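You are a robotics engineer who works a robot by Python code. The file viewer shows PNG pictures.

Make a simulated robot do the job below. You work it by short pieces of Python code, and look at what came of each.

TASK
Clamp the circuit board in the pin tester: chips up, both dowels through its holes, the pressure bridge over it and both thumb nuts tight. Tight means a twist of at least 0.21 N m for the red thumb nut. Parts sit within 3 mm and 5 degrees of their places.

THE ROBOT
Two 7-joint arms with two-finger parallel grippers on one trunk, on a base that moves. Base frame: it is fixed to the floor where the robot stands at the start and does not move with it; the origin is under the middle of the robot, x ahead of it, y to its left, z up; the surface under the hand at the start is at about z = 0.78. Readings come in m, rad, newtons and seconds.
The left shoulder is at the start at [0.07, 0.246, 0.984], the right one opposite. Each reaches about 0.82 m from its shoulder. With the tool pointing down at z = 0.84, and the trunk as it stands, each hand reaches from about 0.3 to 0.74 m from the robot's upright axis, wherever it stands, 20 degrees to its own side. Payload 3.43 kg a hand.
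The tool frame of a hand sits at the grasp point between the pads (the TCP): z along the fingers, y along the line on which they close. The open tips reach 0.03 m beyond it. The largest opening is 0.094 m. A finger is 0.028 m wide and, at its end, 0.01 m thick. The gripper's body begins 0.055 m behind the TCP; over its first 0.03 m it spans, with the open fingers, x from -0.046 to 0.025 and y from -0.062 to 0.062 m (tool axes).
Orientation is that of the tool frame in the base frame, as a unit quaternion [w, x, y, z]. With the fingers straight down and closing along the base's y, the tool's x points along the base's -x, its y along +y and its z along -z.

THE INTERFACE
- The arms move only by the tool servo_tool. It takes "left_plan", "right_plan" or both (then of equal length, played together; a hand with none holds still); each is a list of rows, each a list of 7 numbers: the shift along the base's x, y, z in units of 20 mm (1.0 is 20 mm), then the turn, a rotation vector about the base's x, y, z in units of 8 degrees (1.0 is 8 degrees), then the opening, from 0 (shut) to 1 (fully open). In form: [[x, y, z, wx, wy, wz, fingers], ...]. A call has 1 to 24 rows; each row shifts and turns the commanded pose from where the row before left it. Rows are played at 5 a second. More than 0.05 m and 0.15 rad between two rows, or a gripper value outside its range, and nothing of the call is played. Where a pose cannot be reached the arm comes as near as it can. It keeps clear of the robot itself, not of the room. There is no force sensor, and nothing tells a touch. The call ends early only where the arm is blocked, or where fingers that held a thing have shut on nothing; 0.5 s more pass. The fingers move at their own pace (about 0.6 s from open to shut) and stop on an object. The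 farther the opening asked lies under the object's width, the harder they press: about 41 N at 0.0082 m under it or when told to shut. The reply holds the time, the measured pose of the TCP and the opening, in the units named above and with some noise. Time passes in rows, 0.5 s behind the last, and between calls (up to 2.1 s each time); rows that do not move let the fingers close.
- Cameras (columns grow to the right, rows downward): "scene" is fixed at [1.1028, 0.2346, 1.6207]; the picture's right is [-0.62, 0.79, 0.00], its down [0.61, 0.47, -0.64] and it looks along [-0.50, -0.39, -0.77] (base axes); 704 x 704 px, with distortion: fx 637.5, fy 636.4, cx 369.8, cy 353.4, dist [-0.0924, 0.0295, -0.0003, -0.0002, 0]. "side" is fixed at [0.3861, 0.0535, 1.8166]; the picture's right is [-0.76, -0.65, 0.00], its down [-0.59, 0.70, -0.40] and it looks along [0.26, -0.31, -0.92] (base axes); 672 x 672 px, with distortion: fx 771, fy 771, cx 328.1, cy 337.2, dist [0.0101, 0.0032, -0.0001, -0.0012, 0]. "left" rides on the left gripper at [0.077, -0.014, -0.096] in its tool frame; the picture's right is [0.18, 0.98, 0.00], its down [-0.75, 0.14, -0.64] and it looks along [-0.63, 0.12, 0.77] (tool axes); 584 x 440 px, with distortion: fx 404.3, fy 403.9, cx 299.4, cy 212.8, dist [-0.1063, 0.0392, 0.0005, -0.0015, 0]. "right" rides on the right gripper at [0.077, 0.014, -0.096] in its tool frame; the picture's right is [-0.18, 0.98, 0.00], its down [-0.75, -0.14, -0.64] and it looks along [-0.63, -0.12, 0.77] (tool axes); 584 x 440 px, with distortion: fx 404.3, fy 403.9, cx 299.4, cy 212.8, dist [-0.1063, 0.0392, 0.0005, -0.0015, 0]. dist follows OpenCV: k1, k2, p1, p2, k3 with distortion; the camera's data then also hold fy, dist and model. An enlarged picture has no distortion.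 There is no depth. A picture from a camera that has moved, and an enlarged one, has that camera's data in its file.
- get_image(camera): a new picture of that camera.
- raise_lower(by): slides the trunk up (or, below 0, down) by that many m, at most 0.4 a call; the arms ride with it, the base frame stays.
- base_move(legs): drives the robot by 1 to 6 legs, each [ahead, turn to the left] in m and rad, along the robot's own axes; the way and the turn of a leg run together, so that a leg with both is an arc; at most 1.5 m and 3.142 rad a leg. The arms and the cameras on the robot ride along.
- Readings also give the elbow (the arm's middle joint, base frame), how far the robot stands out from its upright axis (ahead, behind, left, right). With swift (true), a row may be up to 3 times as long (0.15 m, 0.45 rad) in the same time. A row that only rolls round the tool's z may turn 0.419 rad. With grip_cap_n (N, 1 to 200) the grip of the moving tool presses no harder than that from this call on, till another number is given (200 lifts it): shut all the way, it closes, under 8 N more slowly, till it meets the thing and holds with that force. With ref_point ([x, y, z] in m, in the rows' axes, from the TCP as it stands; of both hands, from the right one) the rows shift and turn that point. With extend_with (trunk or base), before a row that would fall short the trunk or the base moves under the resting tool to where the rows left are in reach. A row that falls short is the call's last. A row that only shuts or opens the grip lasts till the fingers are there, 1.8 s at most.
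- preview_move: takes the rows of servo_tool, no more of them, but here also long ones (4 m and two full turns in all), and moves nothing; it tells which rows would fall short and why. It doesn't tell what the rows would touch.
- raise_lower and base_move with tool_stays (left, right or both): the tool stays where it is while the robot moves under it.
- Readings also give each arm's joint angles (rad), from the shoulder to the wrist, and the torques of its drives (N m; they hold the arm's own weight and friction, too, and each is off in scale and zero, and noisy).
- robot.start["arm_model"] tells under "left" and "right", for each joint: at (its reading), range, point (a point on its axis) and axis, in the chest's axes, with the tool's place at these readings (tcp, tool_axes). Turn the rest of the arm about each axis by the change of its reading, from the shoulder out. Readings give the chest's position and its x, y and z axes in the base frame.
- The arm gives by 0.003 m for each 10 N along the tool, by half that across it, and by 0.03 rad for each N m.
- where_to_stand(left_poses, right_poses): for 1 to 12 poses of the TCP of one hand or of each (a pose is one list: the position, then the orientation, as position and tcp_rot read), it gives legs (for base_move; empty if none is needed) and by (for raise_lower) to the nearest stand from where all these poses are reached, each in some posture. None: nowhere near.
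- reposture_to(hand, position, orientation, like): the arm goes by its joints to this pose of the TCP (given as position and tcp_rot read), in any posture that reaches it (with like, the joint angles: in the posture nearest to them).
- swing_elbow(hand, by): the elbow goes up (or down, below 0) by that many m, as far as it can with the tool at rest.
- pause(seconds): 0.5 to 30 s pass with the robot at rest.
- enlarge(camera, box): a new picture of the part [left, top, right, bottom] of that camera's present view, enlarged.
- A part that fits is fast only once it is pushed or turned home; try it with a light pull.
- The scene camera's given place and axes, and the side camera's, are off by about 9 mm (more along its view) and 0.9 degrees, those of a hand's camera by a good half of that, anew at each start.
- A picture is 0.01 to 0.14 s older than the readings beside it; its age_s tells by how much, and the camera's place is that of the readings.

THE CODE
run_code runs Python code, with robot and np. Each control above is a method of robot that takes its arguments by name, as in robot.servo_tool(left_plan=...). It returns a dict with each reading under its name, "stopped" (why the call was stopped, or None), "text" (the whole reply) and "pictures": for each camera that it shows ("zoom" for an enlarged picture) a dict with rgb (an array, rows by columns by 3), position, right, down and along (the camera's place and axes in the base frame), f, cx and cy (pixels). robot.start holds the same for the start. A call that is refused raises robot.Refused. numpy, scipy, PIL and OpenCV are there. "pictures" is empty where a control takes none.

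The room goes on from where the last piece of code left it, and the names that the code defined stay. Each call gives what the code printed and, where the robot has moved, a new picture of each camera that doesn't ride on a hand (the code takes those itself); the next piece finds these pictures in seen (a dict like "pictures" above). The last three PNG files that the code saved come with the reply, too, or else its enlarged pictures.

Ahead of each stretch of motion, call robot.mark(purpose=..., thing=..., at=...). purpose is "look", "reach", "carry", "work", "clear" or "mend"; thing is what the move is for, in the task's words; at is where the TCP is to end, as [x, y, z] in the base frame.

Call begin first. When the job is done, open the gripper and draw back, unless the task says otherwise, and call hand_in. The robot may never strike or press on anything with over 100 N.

Request:
begin()

```text
The code runs in /workdir/runs/start0.
time: 0.0
left_position: [0.5419, 0.1899, 1.0586]
left_tcp_rot: [0.0, 0.0, 1.0, 0.0]
left_opening: 0.0939
left_joint angles: [2.742, -0.003, 0.164, 1.237, 0.513, -1.824, 0.731]
left_joint torques: [17.46, 0.63, 0.14, -10.26, 0.04, -0.01, -0.03]
left_elbow: [0.2063, 0.24, 1.2388]
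right_position: [0.4124, -0.1889, 1.025]
right_tcp_rot: [0.0, 0.0, 1.0, 0.0]
right_opening: 0.0943
right_joint angles: [2.96, 0.559, 0.6, 1.885, -0.028, -1.745, 1.211]
right_joint torques: [9.52, -2.61, 4.72, -5.67, 0.06, 0.02, 0.04]
right_elbow: [0.1402, -0.3886, 1.2292]
trunk travel left (down, up): [-0.564, 0.276]
robot x, y, heading: [-0.0007, -0.0005, -0.001]
stands out: [0.601, 0.272, 0.309, 0.463]
chest position: [0.001, 0.0001, 0.9836]
chest axes: [[1.0, 0.0, -0.0001], [0.0, 1.0, 0.0], [0.0001, 0.0, 1.0]]
at 0 s; pictures: scene, side
```

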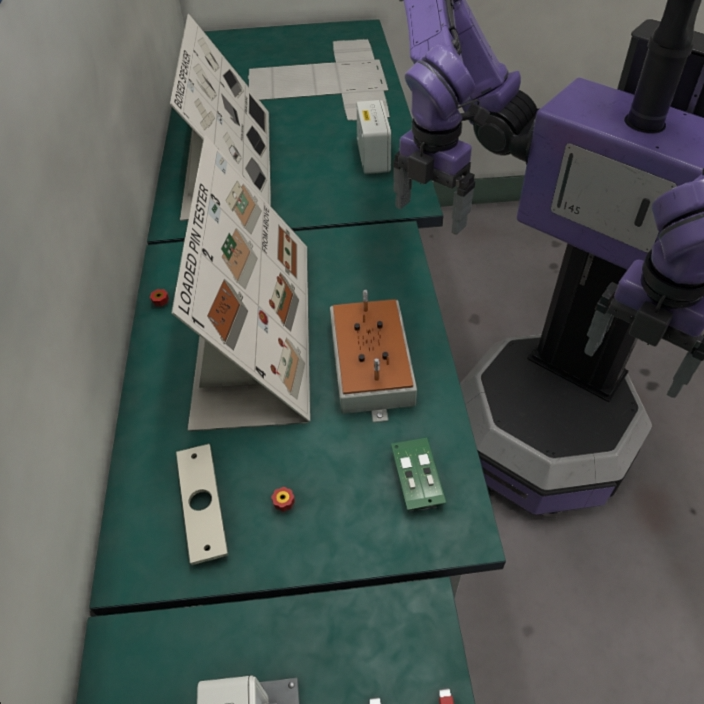

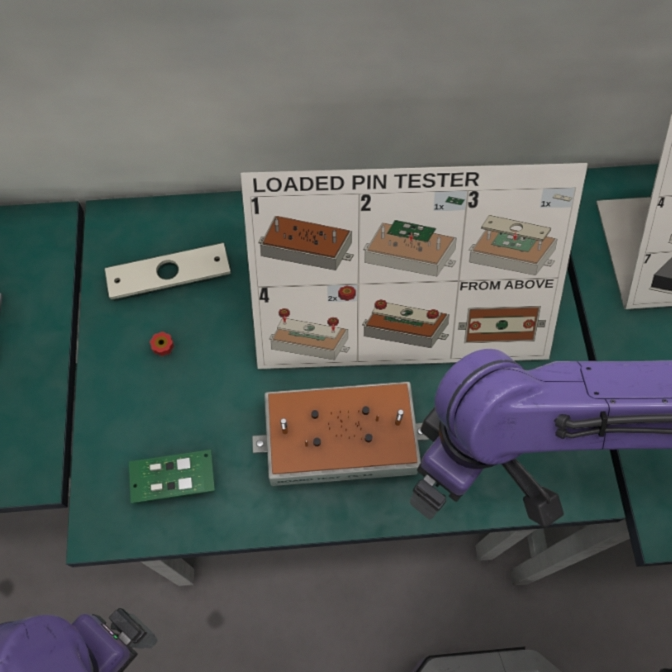

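```python
import numpy as np, cv2
from PIL import Image
print(robot.start.keys())
print(robot.start['arm_model'])
for k,v in robot.start['pictures'].items():
    print(k,{a:(b if a!='rgb' else b.shape) for a,b in v.items()})
def Z(cam,box,name):
    r=robot.enlarge(camera=cam,box=box)
    p=r['pictures']['zoom']
    Image.fromarray(p['rgb']).save(name+'.png')
    return p
z1=Z('side',[235,150,595,380],'z1')
z2=Z('side',[245,360,435,500],'z2')
z3=Z('side',[115,430,230,520],'z3')
print({a:(b if a!='rgb' else b.shape) for a,b in z1.items()})
```

```text
dict_keys(['stopped', 'text', 'time', 'left_position', 'left_tcp_rot', 'left_opening', 'left_joint angles', 'left_joint torques', 'left_elbow', 'right_position', 'right_tcp_rot', 'right_opening', 'right_joint angles', 'right_joint torques', 'right_elbow', 'trunk travel left (down, up)', 'robot x, y, heading', 'stands out', 'chest position', 'chest axes', 'pictures', 'arm_model'])
{'left': {'at': [2.74261, -0.00384, 0.16424, 1.23796, 0.5133, -1.82404, 0.73042], 'range': [[-1.15192, 2.96706], [-0.40143, 2.56563], [-2.56563, 2.56563], [0.03491, 2.51327], [-2.86234, 2.86234], [-2.86234, 2.86234], [-3.00197, 3.00197]], 'point': [[0.0699, 0.1771, 0.0001], [0.0699, 0.2463, 0.0001], [0.1036, 0.246, 0.0801], [0.2093, 0.2404, 0.2555], [0.3169, 0.2252, 0.2784], [0.5411, 0.1898, 0.2644], [0.5411, 0.1898, 0.2094]], 'axis': [[0.0, -1.0, 0.0], [-0.9215, 0.0, 0.3884], [-0.3884, 0.0038, -0.9215], [0.1521, 0.9865, -0.0601], [-0.9859, 0.1558, 0.0617], [-0.578, -0.6451, 0.4998], [-0.0007, 0.0, 1.0]], 'slides': [False, False, False, False, False, False, False], 'tcp': [0.5412, 0.1897, 0.0744], 'tool_axes': [[-1.0, -0.0001, -0.0007], [-0.0001, 1.0, 0.0], [0.0007, 0.0, -1.0]]}, 'right': {'at': [2.96008, 0.55781, 0.59987, 1.88461, -0.02827, -1.74481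, 1.21073], 'range': [[-1.15192, 2.96706], [-0.40143, 2.56563], [-2.56563, 2.56563], [0.03491, 2.51327], [-2.86234, 2.86234], [-2.86234, 2.86234], [-3.00197, 3.00197]], 'point': [[0.0699, -0.177, 0.0001], [0.0699, -0.2462, 0.0001], [0.0832, -0.2922, 0.0726], [0.1399, -0.3853, 0.246], [0.2352, -0.3296, 0.2581], [0.4117, -0.1888, 0.2309], [0.4118, -0.1888, 0.1759]], 'axis': [[0.0, -1.0, 0.0], [0.9836, 0.0, -0.1804], [0.1531, -0.5293, 0.8345], [-0.4765, 0.7003, 0.5315], [0.7762, 0.619, -0.1197], [0.8108, -0.3053, -0.4994], [0.0009, -0.0001, -1.0]], 'slides': [False, False, False, False, False, False, False], 'tcp': [0.4119, -0.1888, 0.0409], 'tool_axes': [[-1.0, 0.0001, -0.0009], [0.0001, 1.0, -0.0001], [0.0009, -0.0001, -1.0]]}}
scene {'position': array([1.1028, 0.2346, 1.6207]), 'right': array([-0.6156,  0.788 ,  0.    ]), 'down': array([ 0.6053,  0.4729, -0.6403]), 'along': array([-0.5046, -0.3942, -0.7681]), 'f': 637.5, 'cx': 369.8, 'cy': 353.4, 'fy': 636.4, 'dist': array([-0.0924,  0.0295, -0.0003, -0.0002,  0.    ]), 'model': 'radial', 'age_s': 0.093, 'rgb': (704, 704, 3)}
right {'position': array([ 0.3356, -0.175 ,  1.1204]), 'right': array([1.837e-01, 9.830e-01, 5.000e-04]), 'down': array([ 0.7527, -0.1409,  0.6431]), 'along': array([ 0.6322, -0.1178, -0.7658]), 'f': 404.3, 'cx': 299.4, 'cy': 212.8, 'fy': 403.9, 'dist': array([-0.1063,  0.0392,  0.0005, -0.0015,  0.    ]), 'model': 'radial', 'age_s': 0.096, 'rgb': (440, 584, 3)}
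left {'position': array([0.4633, 0.1751, 1.1546]), 'right': array([-1.852e-01,  9.827e-01,  5.000e-04]), 'down': array([0.7533, 0.1417, 0.6422]), 'along': array([ 0.631 ,  0.1193, -0.7665]), 'f': 404.3, 'cx': 299.4, 'cy': 212.8, 'fy': 403.9, 'dist': array([-0.1063,  0.0392,  0.0005, -0.0015,  0.    ]), 'model': 'radial', 'age_s': 0.083, 'rgb': (440, 584, 3)}
side {'position': array([0.3861, 0.0535, 1.8166]), 'right': array([-0.7637, -0.6456,  0.    ]), 'down': array([-0.5912,  0.6992, -0.402 ]), 'along': array([ 0.2595, -0.307 , -0.9156]), 'f': 771.0, 'cx': 328.1, 'cy': 337.2, 'fy': 771.0, 'dist': array([ 0.0101,  0.0032, -0.0001, -0.0012,  0.    ]), 'model': 'radial', 'age_s': 0.067, 'rgb': (672, 672, 3)}
{'position': array([0.3861, 0.0535, 1.8166]), 'right': array([-0.7637, -0.6456,  0.    ]), 'down': array([-0.5912,  0.6992, -0.402 ]), 'along': array([ 0.2595, -0.307 , -0.9156]), 'f': 1439.6, 'cx': 173.6, 'cy': 470.6, 'age_s': 0.067, 'rgb': (672, 672, 3)}
at 0 s; pictures: z1.png, z2.png, z3.png
```

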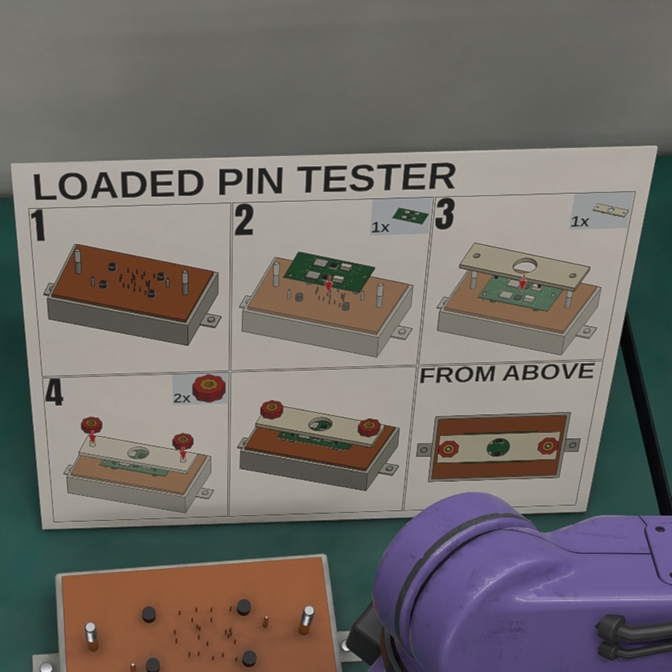

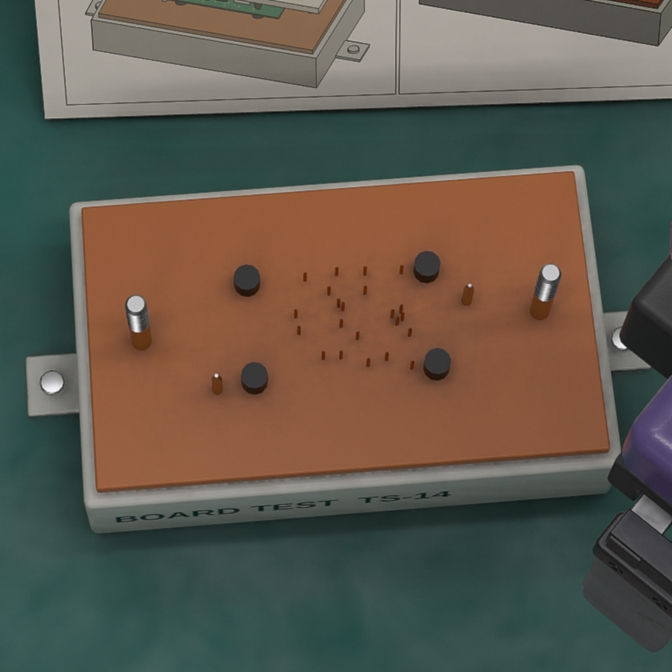

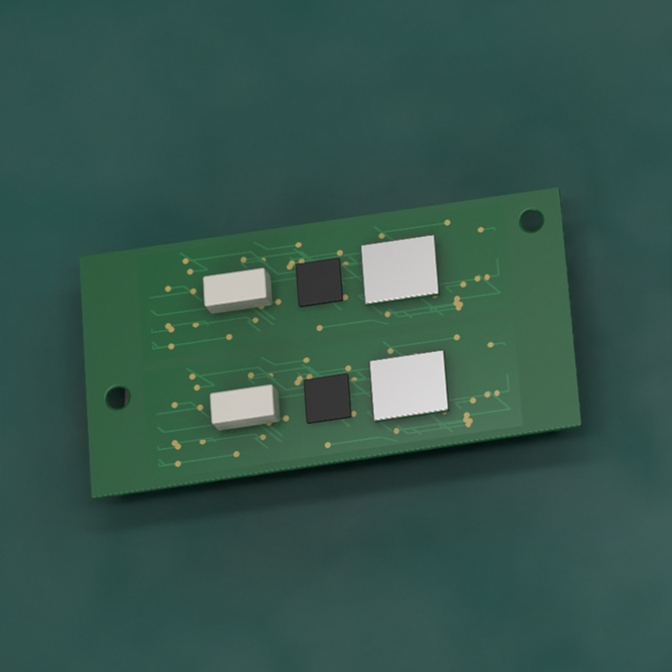

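```python
s1=Z('scene',[305,285,445,425],'z1')
s2=Z('scene',[365,420,475,530],'z2')
s3=Z('scene',[160,430,310,580],'z3')
```

```text
at 0 s; pictures: z1.png, z2.png, z3.png
```

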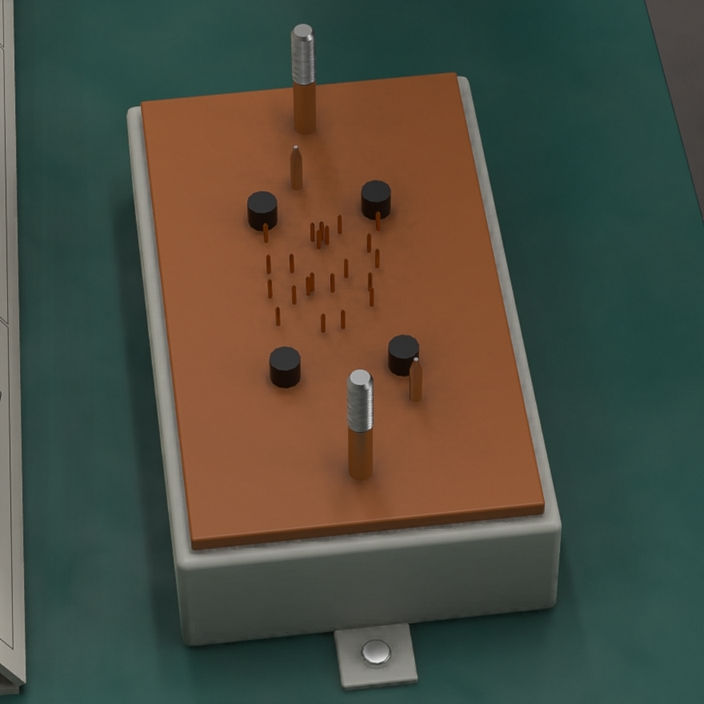

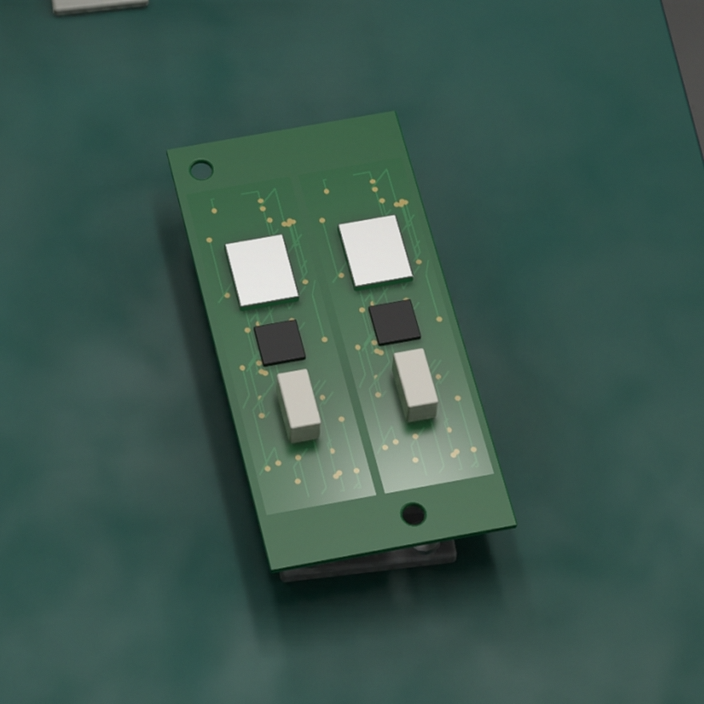

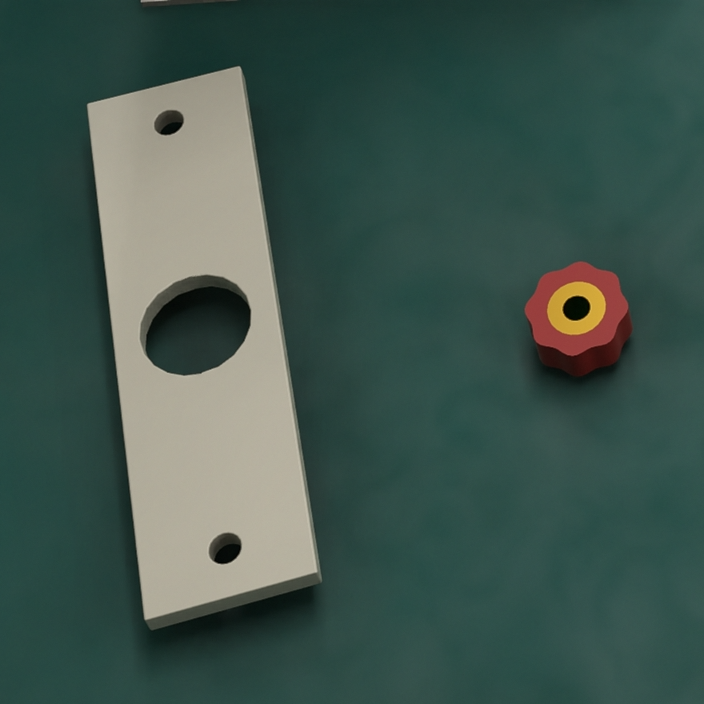

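```python
Z('side',[355,188,470,285],'z1')
Z('side',[462,185,577,282],'z2')
Z('side',[450,270,560,370],'z3')
```

```text
at 0 s; pictures: z1.png, z2.png, z3.png
```

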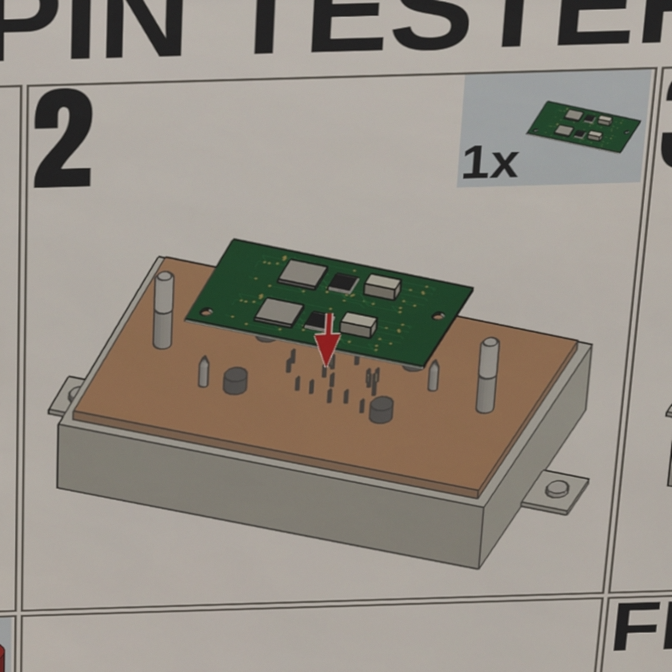

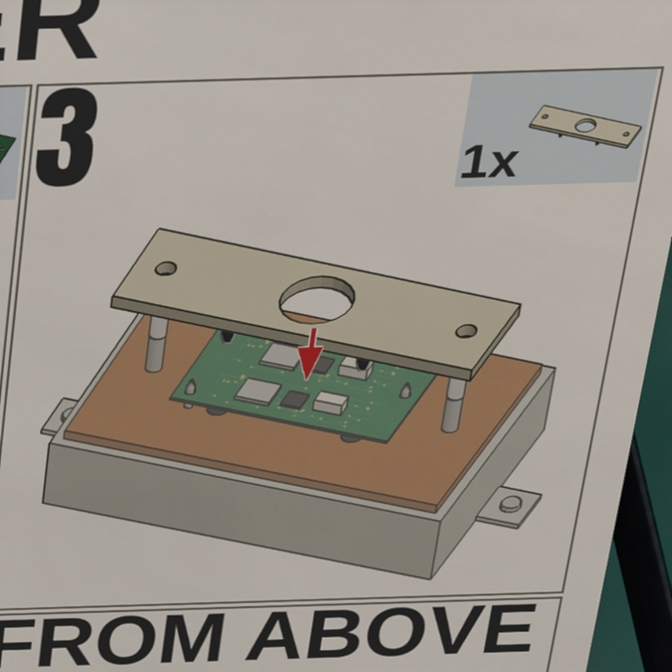

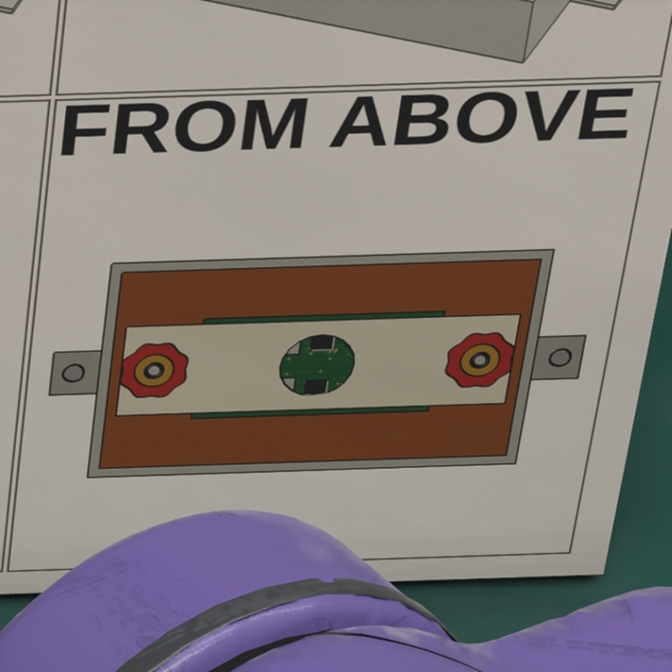

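```python
b1=Z('side',[95,205,240,350],'z1')
n1=Z('side',[130,310,195,375],'z2')
n2=Z('scene',[125,262,195,332],'z3')
```

```text
at 0 s; pictures: z1.png, z2.png, z3.png
```

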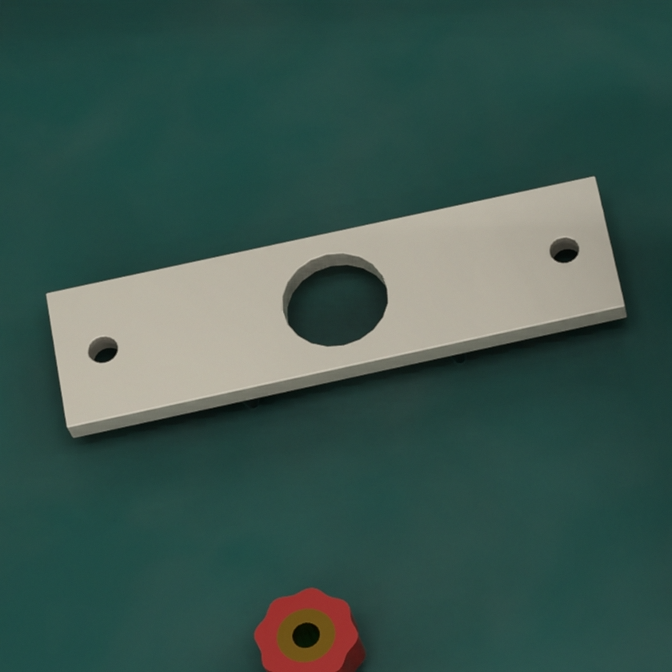

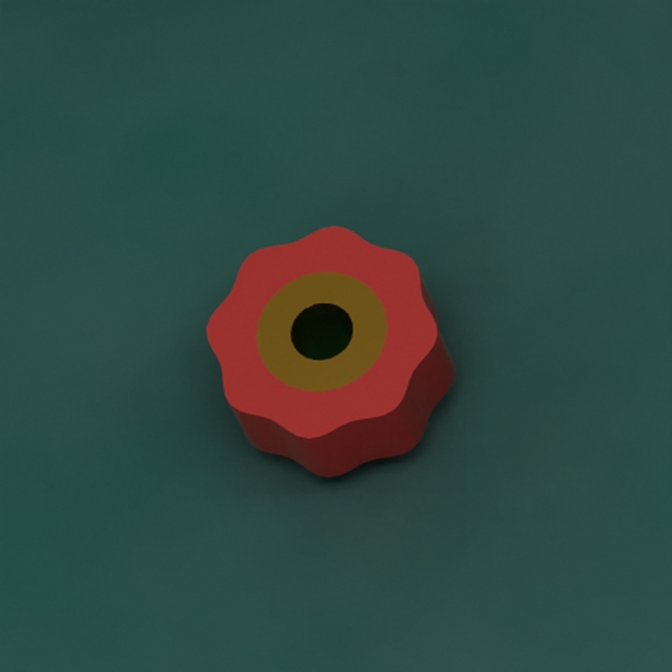

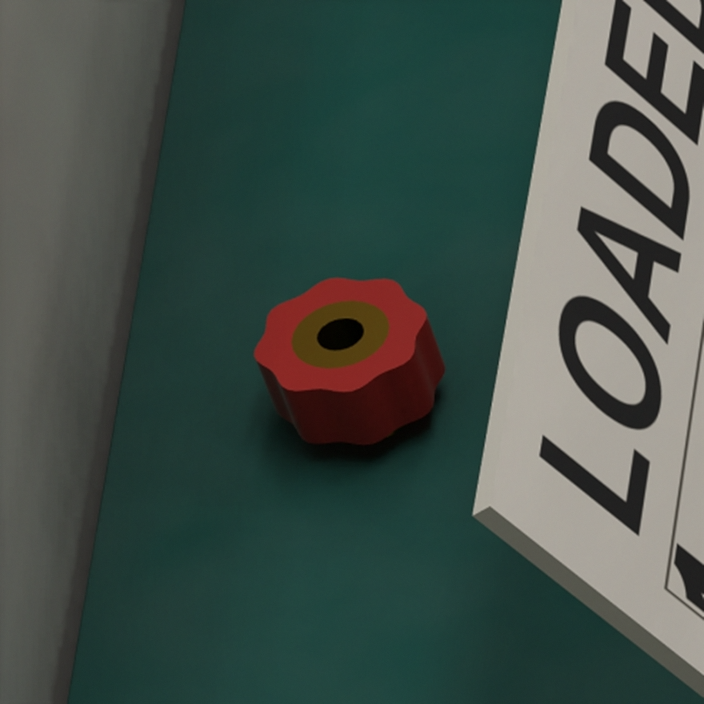

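```python
for c in ['left','right']:
    Image.fromarray(robot.start['pictures'][c]['rgb']).save(c+'.png')
n1s=Z('scene',[250,465,318,533],'z3')
```

```text
at 0 s; pictures: left.png, right.png, z3.png
```

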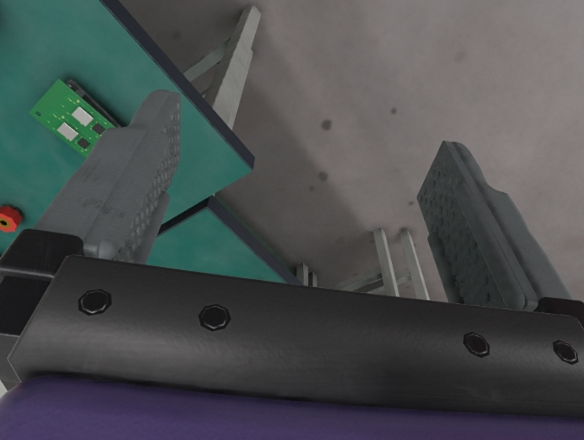

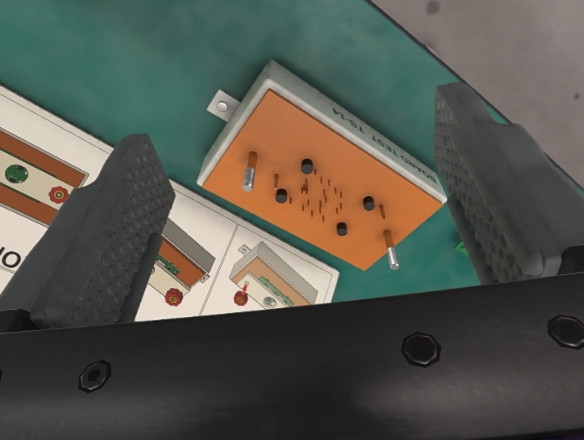

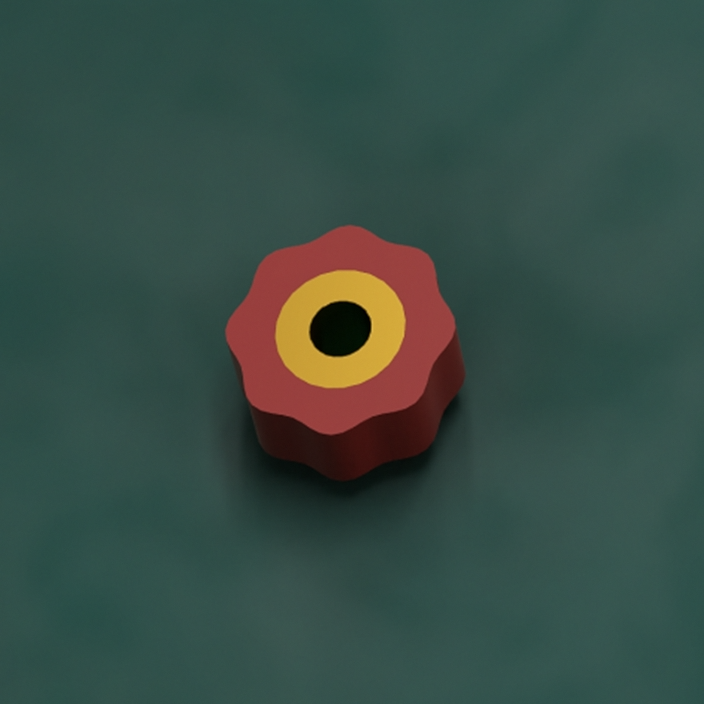

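```python
r1=Z('right',[190,50,460,280],'z1')
l1=Z('left',[20,65,140,165],'z2')
s4=Z('scene',[120,130,340,450],'z3')
for p in (r1,l1,s4,s1,s2,z2,z3): print({a:(b if a!='rgb' else b.shape) for a,b in p.items()})
```

```text
{'position': array([ 0.3356, -0.175 ,  1.1204]), 'right': array([1.837e-01, 9.830e-01, 5.000e-04]), 'down': array([ 0.7527, -0.1409,  0.6431]), 'along': array([ 0.6322, -0.1178, -0.7658]), 'f': 754.5, 'cx': 241.0, 'cy': 314.7, 'age_s': 0.096, 'rgb': (443, 584, 3)}
{'position': array([0.4633, 0.1751, 1.1546]), 'right': array([-1.852e-01,  9.827e-01,  5.000e-04]), 'down': array([0.7533, 0.1417, 0.6422]), 'along': array([ 0.631 ,  0.1193, -0.7665]), 'f': 1664.5, 'cx': 1231.4, 'cy': 643.3, 'age_s': 0.083, 'rgb': (443, 584, 3)}
{'position': array([1.1028, 0.2346, 1.6207]), 'right': array([-0.6156,  0.788 ,  0.    ]), 'down': array([ 0.6053,  0.4729, -0.6403]), 'along': array([-0.5046, -0.3942, -0.7681]), 'f': 1370.2, 'cx': 658.9, 'cy': 492.5, 'age_s': 0.093, 'rgb': (704, 704, 3)}
{'position': array([1.1028, 0.2346, 1.6207]), 'right': array([-0.6156,  0.788 ,  0.    ]), 'down': array([ 0.6053,  0.4729, -0.6403]), 'along': array([-0.5046, -0.3942, -0.7681]), 'f': 3191.2, 'cx': 325.7, 'cy': 343.7, 'age_s': 0.093, 'rgb': (704, 704, 3)}
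{'position': array([1.1028, 0.2346, 1.6207]), 'right': array([-0.6156,  0.788 ,  0.    ]), 'down': array([ 0.6053,  0.4729, -0.6403]), 'along': array([-0.5046, -0.3942, -0.7681]), 'f': 4011.8, 'cx': 33.0, 'cy': -420.6, 'age_s': 0.093, 'rgb': (704, 704, 3)}
{'position': array([0.3861, 0.0535, 1.8166]), 'right': array([-0.7637, -0.6456,  0.    ]), 'down': array([-0.5912,  0.6992, -0.402 ]), 'along': array([ 0.2595, -0.307 , -0.9156]), 'f': 2727.8, 'cx': 293.7, 'cy': 7.7, 'age_s': 0.067, 'rgb': (672, 672, 3)}
{'position': array([0.3861, 0.0535, 1.8166]), 'right': array([-0.7637, -0.6456,  0.    ]), 'down': array([-0.5912,  0.6992, -0.402 ]), 'along': array([ 0.2595, -0.307 , -0.9156]), 'f': 4515.5, 'cx': 1245.3, 'cy': -470.3, 'age_s': 0.067, 'rgb': (672, 672, 3)}
at 0 s; pictures: z1.png, z2.png, z3.png
```

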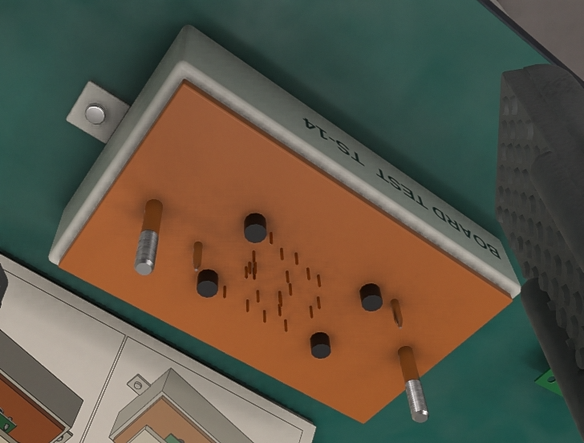

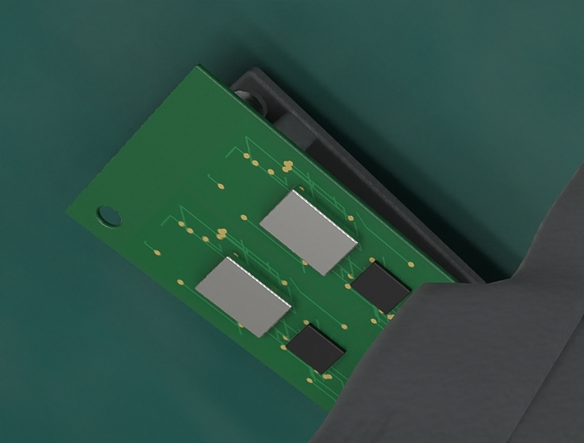

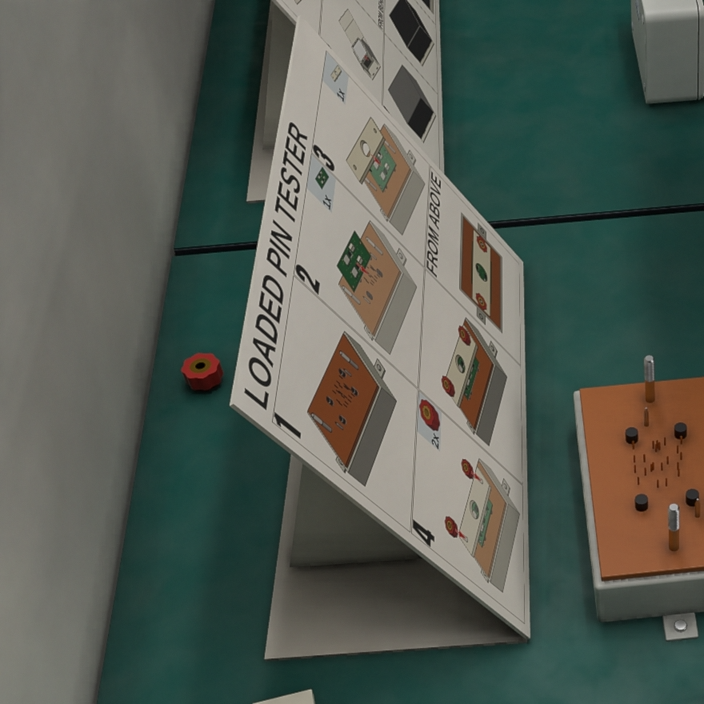

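```python
from scipy.spatial.transform import Rotation as Rot
from scipy.optimize import least_squares
np.set_printoptions(precision=4,suppress=True,linewidth=150)
def camR(p):
    M=np.array([p['right'],p['down'],p['along']],float).T
    u,s,vt=np.linalg.svd(M); return u@vt
def norm_uv(p,uv):
    if 'dist' in p and p['dist'] is not None:
        K=np.array([[p['f'],0,p['cx']],[0,p.get('fy',p['f']),p['cy']],[0,0,1]])
        q=cv2.undistortPointsIter(np.array([[uv]],float),K,np.array(p['dist'],float),None,None,(3,100,1e-10))[0,0]
        return q
    return np.array([(uv[0]-p['cx'])/p['f'],(uv[1]-p['cy'])/p['f']])
def ray0(p,uv):
    q=norm_uv(p,uv); d=camR(p)@np.array([q[0],q[1],1]); return np.array(p['position'],float),d/np.linalg.norm(d)
def tri(rays):
    A=np.zeros((3,3));b=np.zeros(3)
    for o,d in rays:
        M=np.eye(3)-np.outer(d,d);A+=M;b+=M@o
    x=np.linalg.solve(A,b)
    return x,[np.linalg.norm(np.cross(x-o,d)) for o,d in rays]
S0=robot.start['pictures']['scene'];D0=robot.start['pictures']['side'];L0=robot.start['pictures']['left'];R0=robot.start['pictures']['right']
obs={
'studA':[('scene',s1,(302,31)),('side',z2,(551,272)),('right',r1,(144,268))],
'studB':[('scene',s1,(360,378)),('side',z2,(136,303)),('right',r1,(421,416))],
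'dowA':[('scene',s1,(296,147)),('side',z2,(469.5,286))],
'dowB':[('scene',s1,(416,359)),('side',z2,(216,376))],
'pfA':[('scene',s1,(262,202)),('side',z2,(427,264)),('right',r1,(207,286))],
'pnA':[('scene',s1,(375,191)),('side',z2,(437,361)),('right',r1,(255,231))],
'pfB':[('scene',s1,(285,360)),('side',z2,(246,277)),('right',r1,(320,348))],
'pnB':[('scene',s1,(403,348)),('side',z2,(254,375)),('right',r1,(372,300))],
'cfA':[('scene',s1,(141,101)),('side',z2,(574,171)),('right',r1,(60,265))],
'cnA':[('scene',s1,(456,73)),('side',z2,(609,449)),('right',r1,(185,82))],
'cfB':[('scene',s1,(192,540)),('side',z2,(82,208)),('right',r1,(363,423))],
'cnB':[('scene',s1,(544,504)),('side',z2,(97,488)),('right',r1,(513,297))],
'h1':[('scene',s2,(201.5,170)),('side',z3,(531.5,220.5)),('left',l1,(109,216.5))],
'h2':[('scene',s2,(413.5,514)),('side',z3,(117.5,397.5))],
'b1':[('scene',s2,(166,150)),('side',z3,(559,187)),('left',l1,(65,211))],
'b2':[('scene',s2,(395,111)),('side',z3,(581,425)),('left',l1,(197,66))],
'b3':[('scene',s2,(516,524)),('side',z3,(92,496))],
'b4':[('scene',s2,(272,568)),('side',z3,(80,257))],
'g1':[('scene',s3,(169,122.5)),('side',b1,(564.5,250))],
'g2':[('scene',s3,(225,548)),('side',b1,(103,350))],
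'gc1':[('scene',s3,(87,104)),('side',b1,(595,176))],
'gc2':[('scene',s3,(240,66)),('side',b1,(625,306))],
'gc3':[('scene',s3,(317,572)),('side',b1,(67,427))],
'gc4':[('scene',s3,(145,620)),('side',b1,(46,294))],
'nut1':[('scene',n1s,(340.5,328.5)),('side',n1,(322,331)),('left',L0,(3,223))],
'cardTL':[('scene',s4,(230,404)),('side',z1,(12,164))],
'cardTR':[('scene',s4,(299,17)),('side',z1,(657,146))],
'cardBL':[('scene',s4,(529,637)),('side',z1,(43,529)),('right',R0,(339,270))],
}
for k,o in obs.items():
    x,e=tri([ray0(p,uv) for c,p,uv in o]); print(k,x,np.array(e)*1000)
```

```text
studA [ 0.5108 -0.2437  0.8716] [4.6036 4.1439 4.3786]
studB [ 0.6188 -0.1363  0.8736] [4.6557 2.9817 3.1708]
dowA [ 0.5365 -0.2236  0.8508] [2.8806 2.8806]
dowB [ 0.5855 -0.1369  0.8517] [2.8421 2.8421]
pfA [ 0.5533 -0.2277  0.8341] [4.8069 4.5215 4.4654]
pnA [ 0.5265 -0.2004  0.8343] [4.4623 4.5142 3.8881]
pfB [ 0.6025 -0.1792  0.8345] [5.121  3.9752 4.1453]
pnB [ 0.5756 -0.1516  0.8349] [4.5395 3.8628 3.2181]
cfA [ 0.5348 -0.2965  0.8247] [4.8578 4.9481 5.0003]
cnA [ 0.4572 -0.2174  0.8245] [4.3151 5.3693 4.0669]
cfB [ 0.6713 -0.1615  0.8271] [5.3196 3.0018 4.4087]
cnB [ 0.5936 -0.0826  0.8269] [4.2965 3.9715 2.4214]
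h1 [ 0.683  -0.0466  0.7978] [3.3328 5.384  3.7719]
h2 [0.7282 0.0451 0.8048] [3.3571 3.3571]
b1 [ 0.6836 -0.0565  0.7976] [3.2136 5.4247 3.8032]
b2 [ 0.6416 -0.0193  0.7987] [3.1711 5.2803 3.5646]
b3 [0.7164 0.0644 0.8051] [3.4297 3.4297]
b4 [0.758  0.028  0.8048] [3.3202 3.3202]
g1 [ 0.8829 -0.2738  0.8003] [3.6937 3.6937]
g2 [ 0.9701 -0.1517  0.8016] [3.4409 3.4409]
gc1 [ 0.8946 -0.3005  0.7998] [3.7232 3.7232]
gc2 [ 0.8539 -0.2715  0.8002] [3.6312 3.6312]
gc3 [ 0.9586 -0.1252  0.8019] [3.5098 3.5098]
gc4 [ 0.999  -0.154   0.8015] [3.4754 3.4754]
nut1 [ 0.8486 -0.1266  0.7948] [3.9236 5.5277 4.4584]
cardTL [ 0.8239 -0.3018  1.0429] [2.0733 2.0733]
cardTR [ 0.5133 -0.5848  1.0395] [2.95 2.95]
cardBL [ 0.7207 -0.1916  0.7791] [5.1346 4.4753 4.4968]
at 0 s; pictures: none, as the robot has not moved
```

```python
CAMS=['scene','side','left','right']
cal={c:np.zeros(6) for c in CAMS}   # offset in camera axes (m), rotvec in camera axes
def campose(c,p,cl=None):
    e=(cl or cal)[c]; R=camR(p)
    return np.array(p['position'],float)+R@e[:3], R@Rot.from_rotvec(e[3:]).as_matrix()
def ray(c,p,uv,cl=None):
    o,R=campose(c,p,cl); q=norm_uv(p,uv); d=R@np.array([q[0],q[1],1]); return o,d/np.linalg.norm(d)
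def onz(c,p,uv,z):
    o,d=ray(c,p,uv); return o+d*(z-o[2])/d[2]
def proj(c,p,X,cl=None):
    o,R=campose(c,p,cl); q=(np.atleast_2d(X)-o)@R
    x=q[:,0]/q[:,2];y=q[:,1]/q[:,2]
    if 'dist' in p and p['dist'] is not None:
        k1,k2,p1,p2,k3=p['dist']; r2=x*x+y*y; s=1+k1*r2+k2*r2*r2+k3*r2**3
        x,y=x*s+2*p1*x*y+p2*(r2+2*x*x), y*s+p1*(r2+2*y*y)+2*p2*x*y
    out=np.c_[p['cx']+p['f']*x,p['cy']+p.get('fy',p['f'])*y]
    return out[0] if np.ndim(X)==1 else out
def BA(obs,level,known=None,verbose=True,extra=None):
    names=list(obs)
    X0=np.array([tri([ray(c,p,uv) for c,p,uv in obs[k]])[0] for k in names])
    def unpack(v):
        return {c:v[6*i:6*i+6] for i,c in enumerate(CAMS)},dict(zip(names,v[24:].reshape(-1,3)))
    Q={k:[norm_uv(p,uv) for c,p,uv in obs[k]] for k in names}
    def res(v):
        cl,X=unpack(v); r=[]; cache={}
        for k in names:
            for (c,p,uv),q in zip(obs[k],Q[k]):
                if id(p) not in cache: cache[id(p)]=campose(c,p,cl)
                o,R=cache[id(p)]; w=(X[k]-o)@R
                sig=np.hypot(1.0/p['f'],0.0002/w[2])
                r+=list((w[:2]/w[2]-q)/sig)
        for c in CAMS:
            s=1 if c in('scene','side') else 0.55
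            r+=list(cl[c][:3]/(np.array([.005,.005,.008])*s))+list(cl[c][3:]/(np.radians(.55)*s))
        for g in level:
            zs=np.array([X[k][2] for k in g]); r+=list((zs-zs.mean())/0.0002)
        for k,(z,s) in (known or {}).items(): r.append((X[k][2]-z)/s)
        if extra: r+=list(extra(cl,X))
        return np.array(r)
    v0=np.r_[np.concatenate([cal[c] for c in CAMS]),X0.ravel()]
    sol=least_squares(res,v0,loss='soft_l1',x_scale=0.001)
    cl,X=unpack(sol.x)
    cov=np.linalg.pinv(sol.jac.T@sol.jac); sd=np.sqrt(np.diag(cov))
    if verbose:
        for i,c in enumerate(CAMS): print(c,cl[c][:3]*1000,np.degrees(cl[c][3:]),'sd',sd[6*i:6*i+3]*1000)
        for i,k in enumerate(names):
            print(k,X[k],'sd',np.round(sd[24+3*i:27+3*i]*1000,1),[np.round(np.linalg.norm(proj(c,p,X[k],cl)-uv),1) for c,p,uv in obs[k]])
    return cl,X
level=[['studA','studB'],['dowA','dowB'],['pfA','pnA','pfB','pnB'],['cfA','cnA','cfB','cnB'],['h1','h2','b1','b2','b3','b4'],['g1','g2','gc1','gc2','gc3','gc4'],['cardTL','cardTR']]
cal,X=BA(obs,level)
d=lambda a,b:np.linalg.norm(X[a]-X[b])
print('studs',d('studA','studB'),'bridge',d('g1','g2'),'dow',d('dowA','dowB'),'holes',d('h1','h2'),'board',d('b1','b2'),d('b2','b3'),'bridge',d('gc1','gc2'),d('gc2','gc3'))
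w1=Z('scene',[60,200,260,400],'z1')
w2=Z('scene',[380,120,500,240],'z2')
w3=Z('side',[395,435,495,535],'z3')
```

```text
scene [-0.882   1.2146  2.1029] [ 0.4241 -0.1123  0.6542] sd [3.638  3.5805 5.8063]
side [ 0.501   0.5378 -5.6529] [-0.1569  0.4481  0.2497] sd [3.5065 3.3455 5.4286]
left [-1.1795  0.9534 -3.646 ] [-0.0183 -0.0669 -0.2085] sd [2.5196 2.4563 3.9802]
right [ 1.053  -1.2506  2.8087] [-0.0422  0.093  -0.1479] sd [2.5349 2.5287 3.6217]
studA [ 0.5055 -0.2443  0.8755] sd [2.9 2.9 4. ] [np.float64(0.5), np.float64(0.7), np.float64(0.9)]
studB [ 0.6132 -0.1385  0.8755] sd [3.  2.6 4. ] [np.float64(0.8), np.float64(0.8), np.float64(0.5)]
dowA [ 0.5287 -0.2291  0.8485] sd [3.  2.9 4.2] [np.float64(0.2), np.float64(0.3)]
dowB [ 0.5787 -0.1423  0.8486] sd [2.9 2.6 4.2] [np.float64(0.4), np.float64(0.4)]
pfA [ 0.5478 -0.2289  0.8379] sd [3.  2.9 4.2] [np.float64(0.4), np.float64(0.9), np.float64(0.5)]
pnA [ 0.5213 -0.2017  0.838 ] sd [2.9 2.8 4.2] [np.float64(1.0), np.float64(0.8), np.float64(0.1)]
pfB [ 0.597  -0.1809  0.8379] sd [3.  2.7 4.2] [np.float64(0.6), np.float64(0.4), np.float64(1.4)]
pnB [ 0.5702 -0.1536  0.8379] sd [2.9 2.6 4.2] [np.float64(0.1), np.float64(0.0), np.float64(0.2)]
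cfA [ 0.5294 -0.297   0.8292] sd [3.1 3.3 4.3] [np.float64(0.5), np.float64(0.2), np.float64(0.9)]
cnA [ 0.4526 -0.2182  0.8292] sd [2.9 2.9 4.3] [np.float64(0.2), np.float64(0.5), np.float64(0.5)]
cfB [ 0.6655 -0.1638  0.8291] sd [3.2 2.7 4.3] [np.float64(0.5), np.float64(0.6), np.float64(1.7)]
cnB [ 0.5886 -0.0853  0.8291] sd [2.9 2.5 4.3] [np.float64(0.4), np.float64(0.9), np.float64(1.3)]
h1 [ 0.6798 -0.0506  0.7997] sd [3.2 2.5 4.4] [np.float64(0.5), np.float64(0.1), np.float64(0.2)]
h2 [0.7236 0.0397 0.7997] sd [3.4 2.5 4.4] [np.float64(0.1), np.float64(0.1)]
b1 [ 0.6804 -0.0604  0.7996] sd [3.2 2.5 4.4] [np.float64(0.5), np.float64(0.2), np.float64(0.6)]
b2 [ 0.6385 -0.0232  0.7997] sd [3.1 2.4 4.4] [np.float64(0.2), np.float64(0.2), np.float64(0.5)]
b3 [0.7119 0.0592 0.7997] sd [3.3 2.5 4.4] [np.float64(0.4), np.float64(0.4)]
b4 [0.7535 0.0223 0.7997] sd [3.5 2.5 4.4] [np.float64(0.4), np.float64(0.4)]
g1 [ 0.8766 -0.2821  0.798 ] sd [4.3 3.4 4.4] [np.float64(0.2), np.float64(0.2)]
g2 [ 0.9653 -0.1601  0.798 ] sd [4.6 3.1 4.4] [np.float64(0.4), np.float64(0.4)]
gc1 [ 0.8881 -0.309   0.798 ] sd [4.4 3.6 4.4] [np.float64(0.3), np.float64(0.3)]
gc2 [ 0.8475 -0.2796  0.798 ] sd [4.1 3.4 4.4] [np.float64(0.2), np.float64(0.2)]
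gc3 [ 0.9539 -0.1333  0.798 ] sd [4.6 3.  4.4] [np.float64(0.2), np.float64(0.2)]
gc4 [ 0.9943 -0.1625  0.798 ] sd [4.8 3.2 4.4] [np.float64(0.3), np.float64(0.4)]
nut1 [ 0.8448 -0.1308  0.7977] sd [4.  2.8 4.4] [np.float64(0.3), np.float64(0.2), np.float64(0.4)]
cardTL [ 0.8178 -0.3081  1.0427] sd [3.9 3.2 3.6] [np.float64(0.5), np.float64(0.5)]
cardTR [ 0.5034 -0.5898  1.0427] sd [3.6 4.8 3.6] [np.float64(0.6), np.float64(0.4)]
cardBL [ 0.715  -0.194   0.7826] sd [3.5 3.  4.7] [np.float64(0.8), np.float64(0.8), np.float64(1.0)]
studs 0.15098639208752276 bridge 0.15086843965515165 dow 0.1002063697470672 holes 0.10036325458765388 board 0.056036042679752165 0.11036299720808268 bridge 0.05009164255613702 0.18094721773578212
at 0 s; pictures: z1.png, z2.png, z3.png
```

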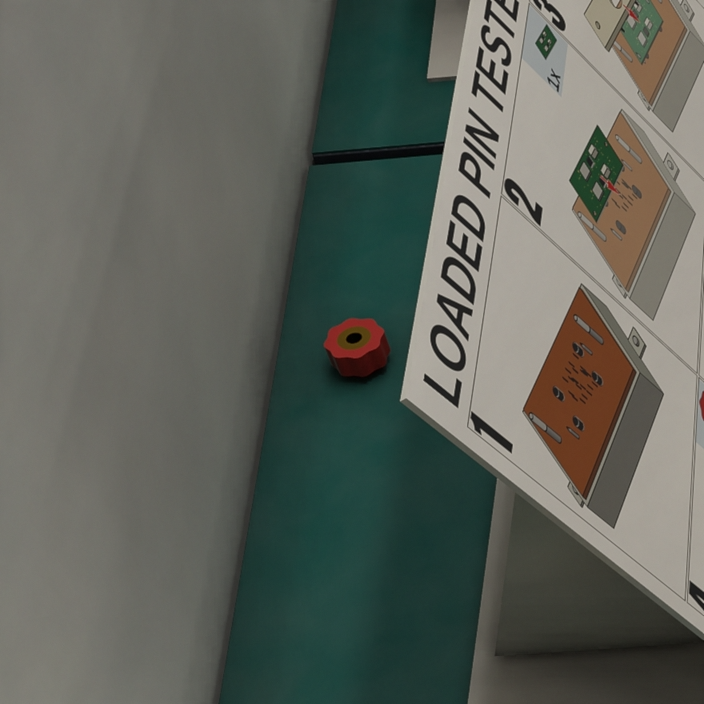

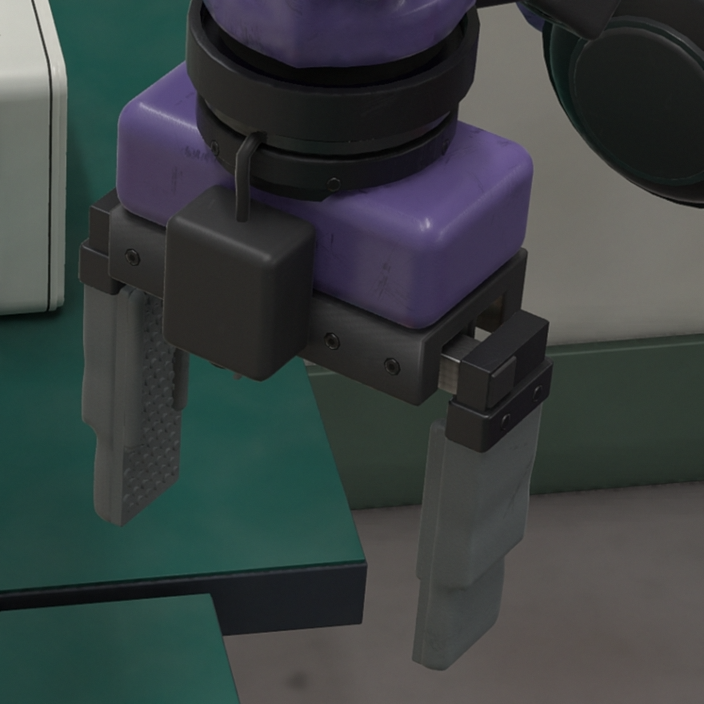

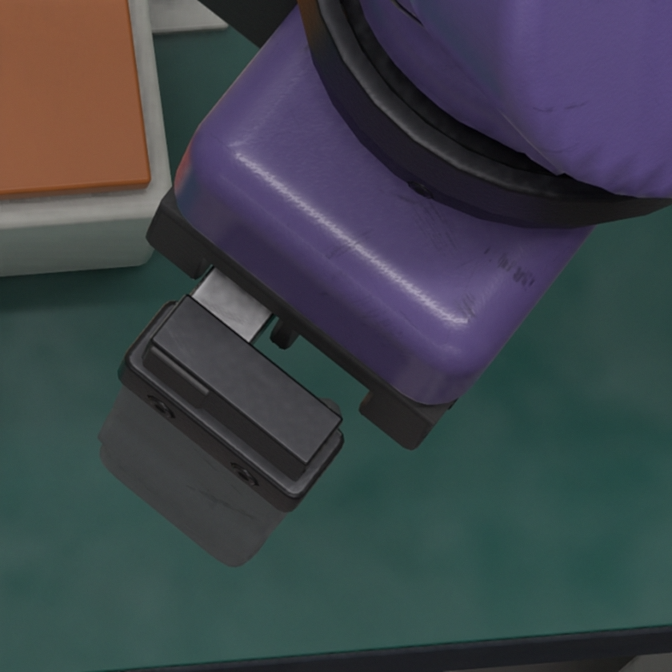

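```python
ang=np.arctan2(*(X['studB']-X['studA'])[1::-1]); print('tester axis',np.degrees(ang), np.degrees(np.arctan2(*(X['cfB']-X['cfA'])[1::-1])))
zt=0.78
pts={
'tabFL':onz('scene',S0,(504,562),zt),'tabFLs':onz('side',D0,(67,561),zt),'tabFR':onz('scene',S0,(416,222),zt),
'tabBL':onz('scene',S0,(91,608),zt),'tabBLs':onz('side',D0,(86,201),zt),'tabBR':onz('scene',w1,(313,165),zt),
'wall1':onz('scene',w1,(220,700),zt),'wall2':onz('scene',w1,(280,340),zt),
'nut2':onz('scene',n2,(340.5,334),X['nut1'][2]),
'cardBaseBL':onz('scene',s4,(265,658),zt),'cardBaseB2':onz('scene',s4,(291,458),zt),
'cardBR':onz('scene',s4,(523,262),zt),'cardBRs':onz('side',z1,(585,511),zt),
'ribBase':onz('scene',s4,(291,566),zt+.002),
}
a2=np.arctan2(*(pts['tabBL']-pts['tabBR'])[1::-1]);print('table axis',np.degrees(a2),np.degrees(np.arctan2(*(pts['tabFL']-pts['tabFR'])[1::-1])))
U=np.array([np.cos(a2),np.sin(a2),0]);V=np.array([np.sin(a2),-np.cos(a2),0]);W=np.array([0,0,1.])
uvz=lambda x:np.array([x@U,x@V,x[2]])
for k,x in {**pts,**X}.items(): print(k,x,uvz(x))
```

```text
tester axis 44.46120709577696 44.388375851460246
table axis 44.44241393241305 44.231600490289715
tabFL [0.7303 0.168  0.78  ] [0.639  0.3914 0.78  ]
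tabFLs [0.7272 0.1654 0.78  ] [0.635 0.391 0.78 ]
tabFR [ 0.2003 -0.3479  0.78  ] [-0.1006  0.3886  0.78  ]
tabBL [ 1.118  -0.2292  0.78  ] [0.6377 0.9464 0.78  ]
tabBLs [ 1.1163 -0.2315  0.78  ] [0.6348 0.9469 0.78  ]
tabBR [ 0.5896 -0.7473  0.78  ] [-0.1024  0.9464  0.78  ]
wall1 [ 0.8743 -0.4708  0.78  ] [0.2946 0.9483 0.78  ]
wall2 [ 0.6979 -0.6442  0.78  ] [0.0472 0.9485 0.78  ]
nut2 [ 0.6811 -0.5949  0.7977] [0.0697 0.9016 0.7977]
cardBaseBL [ 0.8441 -0.3374  0.78  ] [0.3664 0.8319 0.78  ]
cardBaseB2 [ 0.6983 -0.4683  0.78  ] [0.1707 0.8233 0.78  ]
cardBR [ 0.3981 -0.4784  0.78  ] [-0.0508  0.6203  0.78  ]
cardBRs [ 0.4018 -0.4769  0.78  ] [-0.0471  0.6218  0.78  ]
ribBase [ 0.7756 -0.3837  0.782 ] [0.2851 0.817  0.782 ]
studA [ 0.5055 -0.2443  0.8755] [0.1898 0.5283 0.8755]
studB [ 0.6132 -0.1385  0.8755] [0.3408 0.5283 0.8755]
dowA [ 0.5287 -0.2291  0.8485] [0.2171 0.5338 0.8485]
dowB [ 0.5787 -0.1423  0.8486] [0.3136 0.5068 0.8486]
pfA [ 0.5478 -0.2289  0.8379] [0.2308 0.547  0.8379]
pnA [ 0.5213 -0.2017  0.838 ] [0.2309 0.509  0.838 ]
pfB [ 0.597  -0.1809  0.8379] [0.2996 0.5471 0.8379]
pnB [ 0.5702 -0.1536  0.8379] [0.2996 0.509  0.8379]
cfA [ 0.5294 -0.297   0.8292] [0.17   0.5827 0.8292]
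cnA [ 0.4526 -0.2182  0.8292] [0.1703 0.4727 0.8292]
cfB [ 0.6655 -0.1638  0.8291] [0.3605 0.5829 0.8291]
cnB [ 0.5886 -0.0853  0.8291] [0.3605 0.473  0.8291]
h1 [ 0.6798 -0.0506  0.7997] [0.4499 0.5121 0.7997]
h2 [0.7236 0.0397 0.7997] [0.5444 0.4783 0.7997]
b1 [ 0.6804 -0.0604  0.7996] [0.4434 0.5195 0.7996]
b2 [ 0.6385 -0.0232  0.7997] [0.4396 0.4636 0.7997]
b3 [0.7119 0.0592 0.7997] [0.5497 0.4562 0.7997]
b4 [0.7535 0.0223 0.7997] [0.5535 0.5117 0.7997]
g1 [ 0.8766 -0.2821  0.798 ] [0.4283 0.8152 0.798 ]
g2 [ 0.9653 -0.1601  0.798 ] [0.5771 0.7901 0.798 ]
gc1 [ 0.8881 -0.309   0.798 ] [0.4177 0.8424 0.798 ]
gc2 [ 0.8475 -0.2796  0.798 ] [0.4093 0.793  0.798 ]
gc3 [ 0.9539 -0.1333  0.798 ] [0.5878 0.7631 0.798 ]
gc4 [ 0.9943 -0.1625  0.798 ] [0.5961 0.8122 0.798 ]
nut1 [ 0.8448 -0.1308  0.7977] [0.5116 0.6849 0.7977]
cardTL [ 0.8178 -0.3081  1.0427] [0.3681 0.7926 1.0427]
cardTR [ 0.5034 -0.5898  1.0427] [-0.0536  0.7736  1.0427]
cardBL [ 0.715  -0.194   0.7826] [0.3746 0.6391 0.7826]
at 0 s; pictures: none, as the robot has not moved
```

```python
k1=Z('scene',[130,0,250,120],'z1')
k2=Z('side',[400,420,672,672],'z2')
k3=Z('scene',[420,230,704,540],'z3')
```

```text
at 0 s; pictures: z1.png, z2.png, z3.png
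```

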